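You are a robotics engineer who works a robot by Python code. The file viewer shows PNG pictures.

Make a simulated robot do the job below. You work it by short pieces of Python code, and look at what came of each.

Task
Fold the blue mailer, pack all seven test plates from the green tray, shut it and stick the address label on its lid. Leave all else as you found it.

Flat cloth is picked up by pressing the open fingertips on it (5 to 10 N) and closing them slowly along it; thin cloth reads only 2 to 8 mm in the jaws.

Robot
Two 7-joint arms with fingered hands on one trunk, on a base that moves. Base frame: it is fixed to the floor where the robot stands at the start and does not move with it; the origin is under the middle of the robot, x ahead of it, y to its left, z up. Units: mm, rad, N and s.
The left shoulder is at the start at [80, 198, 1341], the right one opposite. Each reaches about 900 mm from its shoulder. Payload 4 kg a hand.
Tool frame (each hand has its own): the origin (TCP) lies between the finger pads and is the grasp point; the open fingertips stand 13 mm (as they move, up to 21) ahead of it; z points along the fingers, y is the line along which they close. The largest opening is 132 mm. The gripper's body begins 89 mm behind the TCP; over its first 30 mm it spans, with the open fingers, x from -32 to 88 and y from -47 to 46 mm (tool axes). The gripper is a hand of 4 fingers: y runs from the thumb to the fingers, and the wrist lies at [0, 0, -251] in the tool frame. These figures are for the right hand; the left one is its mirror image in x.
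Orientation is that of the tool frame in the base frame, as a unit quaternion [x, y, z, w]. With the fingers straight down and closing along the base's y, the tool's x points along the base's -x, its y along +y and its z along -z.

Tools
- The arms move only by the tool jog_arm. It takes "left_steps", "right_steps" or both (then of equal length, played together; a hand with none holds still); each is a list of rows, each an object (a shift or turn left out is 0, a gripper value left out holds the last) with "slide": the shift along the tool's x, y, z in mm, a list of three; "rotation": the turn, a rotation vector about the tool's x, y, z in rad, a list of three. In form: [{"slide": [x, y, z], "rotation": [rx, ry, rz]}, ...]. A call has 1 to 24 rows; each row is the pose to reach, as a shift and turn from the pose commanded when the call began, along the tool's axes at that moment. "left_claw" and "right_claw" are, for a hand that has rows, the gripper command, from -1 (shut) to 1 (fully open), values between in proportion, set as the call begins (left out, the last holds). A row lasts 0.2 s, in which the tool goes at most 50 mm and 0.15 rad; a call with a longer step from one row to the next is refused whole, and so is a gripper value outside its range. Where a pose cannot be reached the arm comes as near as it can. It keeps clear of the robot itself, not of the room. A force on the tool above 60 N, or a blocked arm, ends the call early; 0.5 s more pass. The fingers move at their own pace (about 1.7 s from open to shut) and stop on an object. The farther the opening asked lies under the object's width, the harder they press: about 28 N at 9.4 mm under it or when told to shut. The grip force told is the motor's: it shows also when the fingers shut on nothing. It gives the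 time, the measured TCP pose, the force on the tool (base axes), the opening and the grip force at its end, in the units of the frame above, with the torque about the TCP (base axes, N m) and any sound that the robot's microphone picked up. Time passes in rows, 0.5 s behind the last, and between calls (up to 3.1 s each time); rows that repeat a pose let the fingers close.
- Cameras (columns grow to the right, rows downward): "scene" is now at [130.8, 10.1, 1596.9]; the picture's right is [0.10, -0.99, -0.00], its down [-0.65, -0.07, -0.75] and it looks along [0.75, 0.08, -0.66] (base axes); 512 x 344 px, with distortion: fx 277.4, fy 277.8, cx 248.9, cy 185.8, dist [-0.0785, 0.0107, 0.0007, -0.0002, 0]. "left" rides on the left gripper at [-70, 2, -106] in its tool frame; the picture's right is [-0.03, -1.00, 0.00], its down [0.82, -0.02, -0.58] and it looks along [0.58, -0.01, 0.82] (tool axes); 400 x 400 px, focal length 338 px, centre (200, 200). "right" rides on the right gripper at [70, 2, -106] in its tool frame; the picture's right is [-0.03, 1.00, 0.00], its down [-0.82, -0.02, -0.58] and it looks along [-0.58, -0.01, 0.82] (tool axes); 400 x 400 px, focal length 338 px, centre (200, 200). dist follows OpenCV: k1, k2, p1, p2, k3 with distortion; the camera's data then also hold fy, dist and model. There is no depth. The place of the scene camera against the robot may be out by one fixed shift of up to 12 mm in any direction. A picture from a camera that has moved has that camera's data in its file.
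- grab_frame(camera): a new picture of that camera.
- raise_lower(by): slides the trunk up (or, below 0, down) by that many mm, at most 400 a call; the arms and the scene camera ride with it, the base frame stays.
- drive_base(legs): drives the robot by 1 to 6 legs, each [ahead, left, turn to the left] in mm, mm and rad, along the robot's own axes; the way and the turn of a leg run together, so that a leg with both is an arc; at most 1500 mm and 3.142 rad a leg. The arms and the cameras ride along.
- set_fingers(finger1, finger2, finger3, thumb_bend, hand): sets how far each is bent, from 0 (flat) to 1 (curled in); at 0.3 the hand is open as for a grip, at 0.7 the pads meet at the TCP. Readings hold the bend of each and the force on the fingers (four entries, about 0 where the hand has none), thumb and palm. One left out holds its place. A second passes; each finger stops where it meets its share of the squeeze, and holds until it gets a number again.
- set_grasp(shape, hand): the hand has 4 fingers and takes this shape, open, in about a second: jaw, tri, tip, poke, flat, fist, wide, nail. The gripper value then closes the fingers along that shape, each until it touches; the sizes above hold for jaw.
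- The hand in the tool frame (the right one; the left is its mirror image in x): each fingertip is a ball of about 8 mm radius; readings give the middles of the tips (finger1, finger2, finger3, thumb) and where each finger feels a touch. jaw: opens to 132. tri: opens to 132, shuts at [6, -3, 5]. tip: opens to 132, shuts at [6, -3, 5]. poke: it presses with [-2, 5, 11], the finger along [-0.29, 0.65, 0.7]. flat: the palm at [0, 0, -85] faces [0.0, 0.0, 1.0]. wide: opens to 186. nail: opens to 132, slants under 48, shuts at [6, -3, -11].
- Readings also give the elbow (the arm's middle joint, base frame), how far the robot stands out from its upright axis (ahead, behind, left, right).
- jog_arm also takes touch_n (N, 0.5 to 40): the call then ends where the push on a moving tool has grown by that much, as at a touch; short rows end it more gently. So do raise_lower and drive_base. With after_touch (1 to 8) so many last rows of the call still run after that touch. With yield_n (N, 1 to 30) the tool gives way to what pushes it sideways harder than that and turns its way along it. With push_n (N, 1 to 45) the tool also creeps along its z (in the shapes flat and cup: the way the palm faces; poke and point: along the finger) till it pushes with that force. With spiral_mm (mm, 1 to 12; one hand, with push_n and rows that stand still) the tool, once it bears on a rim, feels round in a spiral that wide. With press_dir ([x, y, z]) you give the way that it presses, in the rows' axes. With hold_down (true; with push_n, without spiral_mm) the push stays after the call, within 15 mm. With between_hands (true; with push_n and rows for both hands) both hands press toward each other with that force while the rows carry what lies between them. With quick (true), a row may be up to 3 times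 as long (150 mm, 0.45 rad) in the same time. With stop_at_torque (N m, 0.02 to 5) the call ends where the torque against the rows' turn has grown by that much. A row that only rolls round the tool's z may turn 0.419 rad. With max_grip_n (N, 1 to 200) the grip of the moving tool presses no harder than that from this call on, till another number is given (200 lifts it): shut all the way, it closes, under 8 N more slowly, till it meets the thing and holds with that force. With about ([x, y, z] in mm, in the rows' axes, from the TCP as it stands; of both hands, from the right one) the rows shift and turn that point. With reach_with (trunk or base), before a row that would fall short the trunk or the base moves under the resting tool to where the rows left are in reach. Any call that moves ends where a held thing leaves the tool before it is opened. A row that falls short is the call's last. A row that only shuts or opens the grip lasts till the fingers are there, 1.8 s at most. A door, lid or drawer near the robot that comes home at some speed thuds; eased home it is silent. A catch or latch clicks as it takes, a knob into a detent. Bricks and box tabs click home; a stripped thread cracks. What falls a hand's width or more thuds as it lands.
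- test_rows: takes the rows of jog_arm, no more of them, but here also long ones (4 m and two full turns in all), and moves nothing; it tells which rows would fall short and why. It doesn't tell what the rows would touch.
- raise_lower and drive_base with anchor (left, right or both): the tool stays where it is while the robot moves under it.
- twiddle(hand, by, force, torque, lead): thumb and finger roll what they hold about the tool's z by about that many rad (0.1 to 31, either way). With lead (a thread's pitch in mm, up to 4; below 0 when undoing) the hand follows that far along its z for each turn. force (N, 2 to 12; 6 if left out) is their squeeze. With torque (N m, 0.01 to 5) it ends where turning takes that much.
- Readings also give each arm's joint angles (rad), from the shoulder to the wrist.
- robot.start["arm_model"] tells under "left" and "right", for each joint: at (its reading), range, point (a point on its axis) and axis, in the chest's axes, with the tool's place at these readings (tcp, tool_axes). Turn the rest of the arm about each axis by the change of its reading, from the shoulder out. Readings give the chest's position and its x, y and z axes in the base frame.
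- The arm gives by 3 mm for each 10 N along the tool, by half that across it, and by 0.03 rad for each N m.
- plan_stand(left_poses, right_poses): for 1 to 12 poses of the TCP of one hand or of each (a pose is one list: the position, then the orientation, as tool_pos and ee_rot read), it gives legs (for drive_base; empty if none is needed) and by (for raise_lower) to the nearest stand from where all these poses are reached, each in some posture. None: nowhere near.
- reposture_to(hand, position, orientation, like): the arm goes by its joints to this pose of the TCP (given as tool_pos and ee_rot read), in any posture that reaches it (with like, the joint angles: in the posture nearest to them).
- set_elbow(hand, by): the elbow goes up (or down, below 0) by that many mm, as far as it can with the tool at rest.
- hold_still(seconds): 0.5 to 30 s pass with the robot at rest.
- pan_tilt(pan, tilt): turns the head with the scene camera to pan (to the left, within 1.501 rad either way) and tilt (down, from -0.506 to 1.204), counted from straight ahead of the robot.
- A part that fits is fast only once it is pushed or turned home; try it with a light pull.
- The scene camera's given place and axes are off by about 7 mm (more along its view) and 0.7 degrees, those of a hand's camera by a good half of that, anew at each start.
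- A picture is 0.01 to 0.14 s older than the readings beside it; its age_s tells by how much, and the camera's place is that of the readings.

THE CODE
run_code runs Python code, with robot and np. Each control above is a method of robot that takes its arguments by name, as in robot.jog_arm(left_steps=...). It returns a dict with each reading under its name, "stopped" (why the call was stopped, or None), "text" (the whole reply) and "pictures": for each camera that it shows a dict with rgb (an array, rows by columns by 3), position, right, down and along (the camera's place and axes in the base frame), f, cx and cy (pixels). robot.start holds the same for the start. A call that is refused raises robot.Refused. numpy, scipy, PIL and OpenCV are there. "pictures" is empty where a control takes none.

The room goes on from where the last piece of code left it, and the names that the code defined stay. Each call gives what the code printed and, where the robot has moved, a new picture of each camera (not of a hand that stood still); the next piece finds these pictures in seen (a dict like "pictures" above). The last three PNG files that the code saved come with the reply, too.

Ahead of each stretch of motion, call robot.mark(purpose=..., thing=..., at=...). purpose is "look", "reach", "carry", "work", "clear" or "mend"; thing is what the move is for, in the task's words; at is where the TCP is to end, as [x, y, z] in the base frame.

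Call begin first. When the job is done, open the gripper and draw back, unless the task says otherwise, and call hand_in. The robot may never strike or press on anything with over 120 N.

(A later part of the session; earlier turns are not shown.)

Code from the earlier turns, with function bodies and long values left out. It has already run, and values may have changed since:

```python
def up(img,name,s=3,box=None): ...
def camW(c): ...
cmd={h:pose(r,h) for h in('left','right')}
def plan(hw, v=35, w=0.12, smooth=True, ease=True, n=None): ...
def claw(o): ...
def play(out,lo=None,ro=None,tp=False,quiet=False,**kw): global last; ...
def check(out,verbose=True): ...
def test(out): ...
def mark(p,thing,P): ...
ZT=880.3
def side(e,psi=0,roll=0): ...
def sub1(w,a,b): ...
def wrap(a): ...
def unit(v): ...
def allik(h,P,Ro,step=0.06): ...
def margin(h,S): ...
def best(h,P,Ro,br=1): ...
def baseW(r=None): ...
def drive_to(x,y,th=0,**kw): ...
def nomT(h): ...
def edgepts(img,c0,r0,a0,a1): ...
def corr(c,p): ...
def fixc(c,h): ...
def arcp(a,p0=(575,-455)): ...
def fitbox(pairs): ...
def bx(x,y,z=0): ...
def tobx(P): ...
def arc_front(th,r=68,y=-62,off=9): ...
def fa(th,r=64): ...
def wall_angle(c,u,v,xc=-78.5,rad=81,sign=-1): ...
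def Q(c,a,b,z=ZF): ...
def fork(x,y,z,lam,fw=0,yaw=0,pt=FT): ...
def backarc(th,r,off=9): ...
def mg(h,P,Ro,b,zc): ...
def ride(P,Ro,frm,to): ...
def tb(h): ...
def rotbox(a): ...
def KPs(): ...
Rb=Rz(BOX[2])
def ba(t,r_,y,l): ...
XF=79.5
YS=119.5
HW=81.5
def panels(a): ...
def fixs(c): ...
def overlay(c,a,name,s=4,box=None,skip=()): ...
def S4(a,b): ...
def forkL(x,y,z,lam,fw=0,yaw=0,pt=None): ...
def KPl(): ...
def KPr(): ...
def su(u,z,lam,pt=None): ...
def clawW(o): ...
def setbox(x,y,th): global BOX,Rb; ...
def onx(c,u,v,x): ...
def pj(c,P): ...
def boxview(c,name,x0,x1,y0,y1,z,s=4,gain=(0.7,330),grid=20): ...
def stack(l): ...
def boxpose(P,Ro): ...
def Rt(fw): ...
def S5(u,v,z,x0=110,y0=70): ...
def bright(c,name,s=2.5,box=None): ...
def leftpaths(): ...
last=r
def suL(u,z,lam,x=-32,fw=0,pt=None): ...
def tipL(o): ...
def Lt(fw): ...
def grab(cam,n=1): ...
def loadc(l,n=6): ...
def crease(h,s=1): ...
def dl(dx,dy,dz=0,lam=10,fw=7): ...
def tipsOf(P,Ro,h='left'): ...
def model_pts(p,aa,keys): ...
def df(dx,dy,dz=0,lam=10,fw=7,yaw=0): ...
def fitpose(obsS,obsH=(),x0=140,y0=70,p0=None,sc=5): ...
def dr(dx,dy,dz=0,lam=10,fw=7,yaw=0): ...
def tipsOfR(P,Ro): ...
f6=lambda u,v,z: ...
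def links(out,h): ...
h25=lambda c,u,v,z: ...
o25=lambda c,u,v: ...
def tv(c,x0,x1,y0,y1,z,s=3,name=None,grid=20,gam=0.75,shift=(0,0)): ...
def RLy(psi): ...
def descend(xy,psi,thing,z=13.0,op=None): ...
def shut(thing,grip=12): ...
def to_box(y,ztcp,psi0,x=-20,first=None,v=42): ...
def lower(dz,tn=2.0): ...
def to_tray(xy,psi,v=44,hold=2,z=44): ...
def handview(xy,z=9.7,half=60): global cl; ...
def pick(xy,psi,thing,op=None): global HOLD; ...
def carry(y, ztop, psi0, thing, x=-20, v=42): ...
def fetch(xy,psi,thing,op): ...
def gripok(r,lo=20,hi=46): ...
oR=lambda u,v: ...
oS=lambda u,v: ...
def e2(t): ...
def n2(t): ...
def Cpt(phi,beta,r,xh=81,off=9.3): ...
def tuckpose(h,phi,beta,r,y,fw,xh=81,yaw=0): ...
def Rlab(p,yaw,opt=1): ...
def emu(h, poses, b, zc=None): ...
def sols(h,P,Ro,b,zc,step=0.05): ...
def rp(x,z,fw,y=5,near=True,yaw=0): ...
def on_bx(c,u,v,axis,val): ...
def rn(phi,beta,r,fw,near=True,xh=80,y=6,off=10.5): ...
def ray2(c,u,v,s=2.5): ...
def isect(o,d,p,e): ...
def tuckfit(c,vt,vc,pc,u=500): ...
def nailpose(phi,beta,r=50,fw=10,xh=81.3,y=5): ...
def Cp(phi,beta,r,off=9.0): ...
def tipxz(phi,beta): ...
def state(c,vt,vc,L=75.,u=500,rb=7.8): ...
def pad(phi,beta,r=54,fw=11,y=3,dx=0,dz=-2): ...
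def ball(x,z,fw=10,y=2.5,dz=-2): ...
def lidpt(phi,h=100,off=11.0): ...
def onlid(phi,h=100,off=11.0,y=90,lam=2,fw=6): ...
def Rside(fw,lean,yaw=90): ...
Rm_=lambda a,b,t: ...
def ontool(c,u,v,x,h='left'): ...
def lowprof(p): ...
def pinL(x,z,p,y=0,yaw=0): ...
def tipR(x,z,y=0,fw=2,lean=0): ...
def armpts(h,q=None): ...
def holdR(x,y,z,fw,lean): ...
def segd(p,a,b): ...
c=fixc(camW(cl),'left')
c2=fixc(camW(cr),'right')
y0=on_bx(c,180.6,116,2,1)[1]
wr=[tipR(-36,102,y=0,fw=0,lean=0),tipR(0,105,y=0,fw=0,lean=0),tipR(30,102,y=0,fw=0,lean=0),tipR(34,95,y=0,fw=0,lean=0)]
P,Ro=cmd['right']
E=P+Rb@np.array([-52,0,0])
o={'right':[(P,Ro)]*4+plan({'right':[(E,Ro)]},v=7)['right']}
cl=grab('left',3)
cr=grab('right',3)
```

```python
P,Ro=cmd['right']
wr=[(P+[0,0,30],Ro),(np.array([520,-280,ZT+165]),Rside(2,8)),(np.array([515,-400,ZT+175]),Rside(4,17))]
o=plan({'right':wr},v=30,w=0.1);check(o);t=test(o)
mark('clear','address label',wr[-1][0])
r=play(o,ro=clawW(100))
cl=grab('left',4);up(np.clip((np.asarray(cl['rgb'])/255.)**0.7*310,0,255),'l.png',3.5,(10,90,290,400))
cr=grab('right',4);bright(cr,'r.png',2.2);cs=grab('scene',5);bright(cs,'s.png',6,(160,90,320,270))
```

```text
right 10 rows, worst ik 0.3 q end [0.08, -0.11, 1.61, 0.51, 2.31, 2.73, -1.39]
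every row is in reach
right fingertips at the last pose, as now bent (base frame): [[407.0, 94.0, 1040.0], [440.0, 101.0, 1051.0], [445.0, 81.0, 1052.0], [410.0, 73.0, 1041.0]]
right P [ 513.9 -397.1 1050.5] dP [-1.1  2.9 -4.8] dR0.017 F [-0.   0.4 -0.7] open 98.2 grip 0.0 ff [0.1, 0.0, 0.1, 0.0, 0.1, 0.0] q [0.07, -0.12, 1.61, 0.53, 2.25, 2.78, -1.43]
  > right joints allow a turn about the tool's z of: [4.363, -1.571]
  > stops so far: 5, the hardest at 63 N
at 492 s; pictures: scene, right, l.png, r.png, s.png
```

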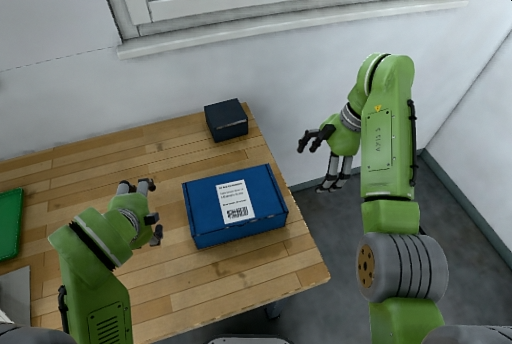

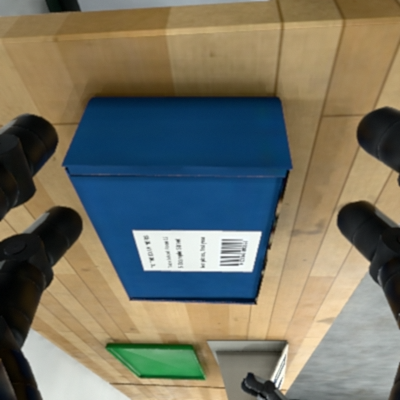

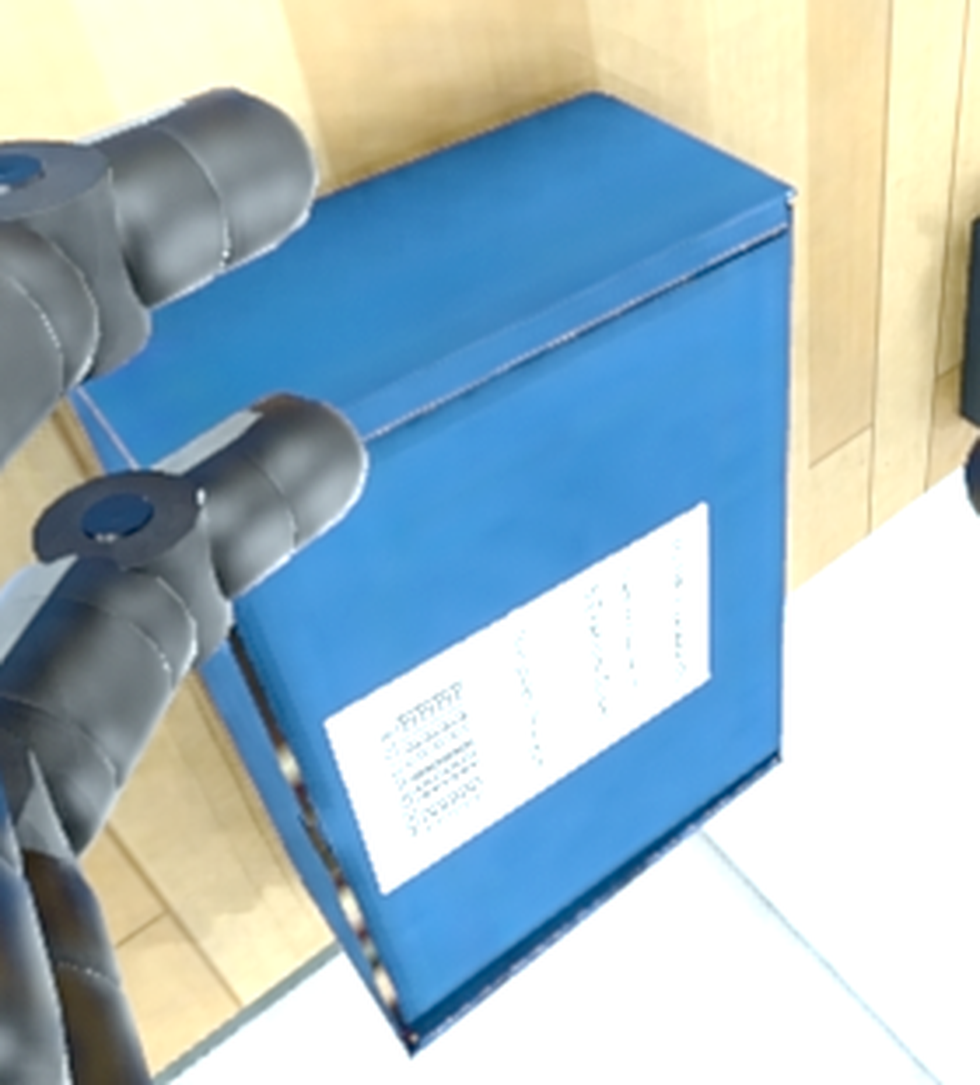

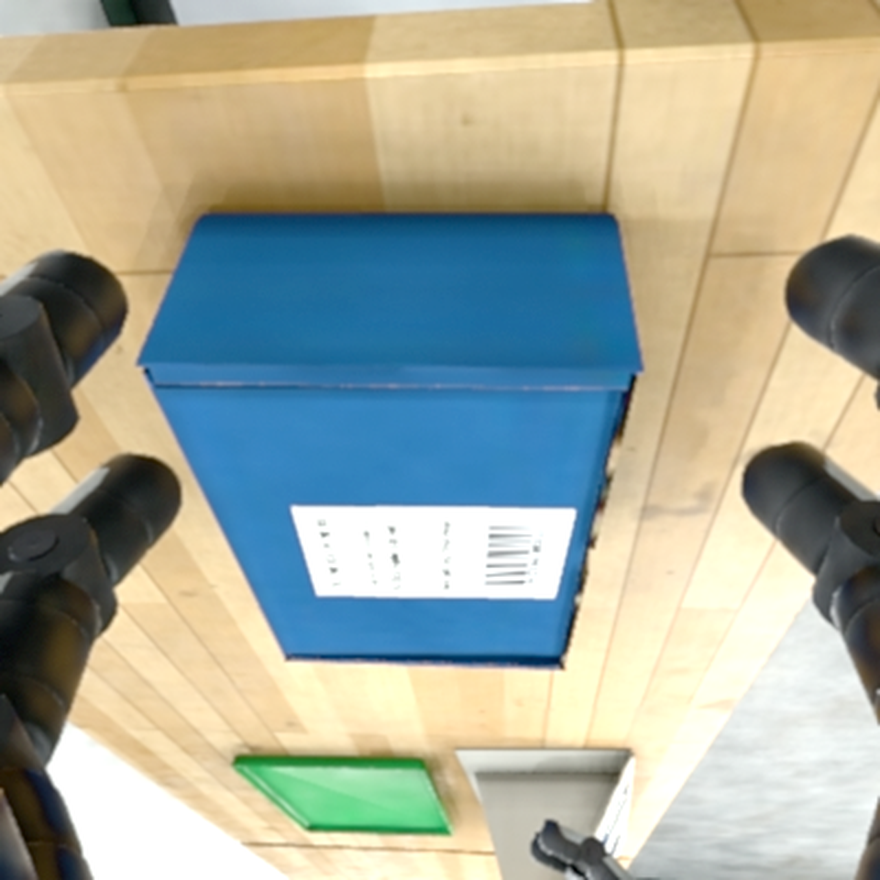

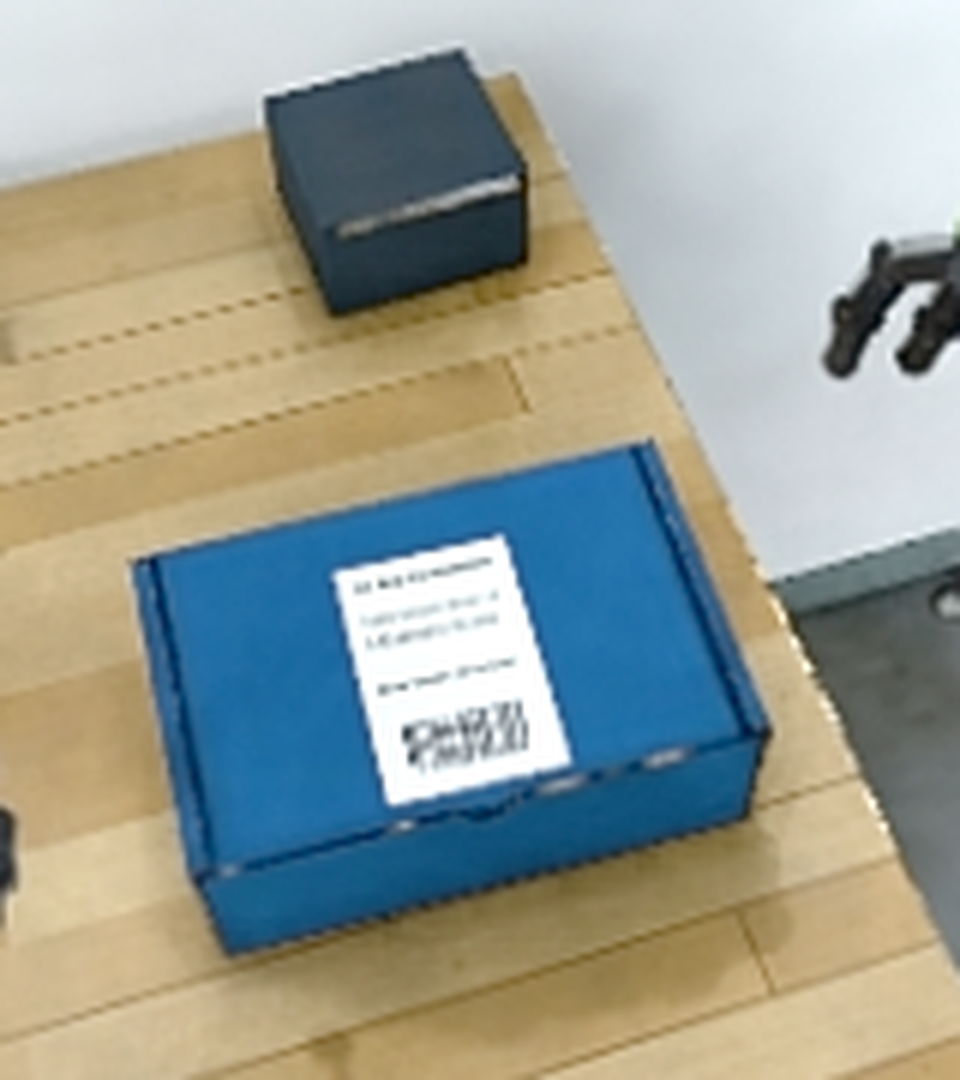

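```python
c=fixc(camW(cl),'left');c2=fixc(camW(cr),'right')
print('L label near-left',on_bx(c,10+325/3.5,90+721/3.5,2,81).round(1),'far-left',on_bx(c,10+706/3.5,90+503/3.5,2,83).round(1),'hinge',on_bx(c,10+788/3.5,90+503/3.5,2,84).round(1))
print('R label',[on_bx(c2,u/2.2,v/2.2,2,z).round(1).tolist() for u,v,z in((290,505,83),(576,508,81),(555,600,81),(315,596,83))])
print('R hinge',on_bx(c2,213/2.2,507/2.2,2,84).round(1),'crease',on_bx(c2,592/2.2,508/2.2,2,81).round(1),'wall top',on_bx(c2,602/2.2,508/2.2,2,83).round(1))
up(cr['rgb'],'r.png',5,(90,190,310,400))
print(last['left_opening'],last['right_opening'],last['left_finger forces'],last['right_finger forces'])
```

```text
L label near-left [-64.7  41.1  81. ] far-left [49.4 37.5 83. ] hinge [80.4 18.  84. ]
R label [[52.1, -40.9, 83.0], [-62.7, -40.8, 81.0], [-62.0, 38.1, 81.0], [54.0, 37.6, 83.0]]
R hinge [ 83.8 -39.6  84. ] crease [-69.  -41.1  81. ] wall top [-72.3 -44.2  83. ]
69.6 98.2 [0.0, 0.1, 0.0, 0.0, 0.1, 0.0] [0.1, 0.0, 0.1, 0.0, 0.1, 0.0]
at 492 s; pictures: r.png
```

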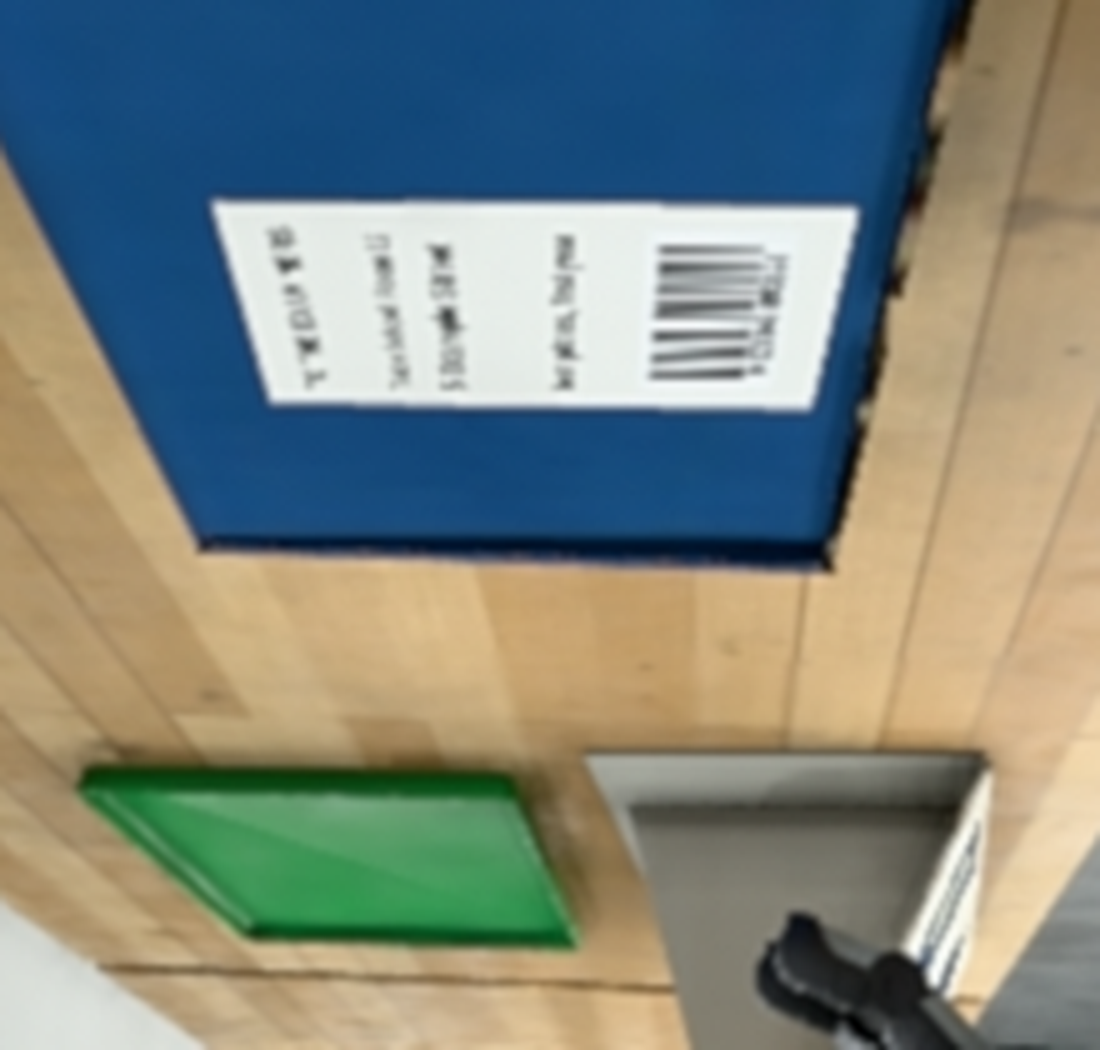

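Request:
hand_in()

```text
Handed in.
```

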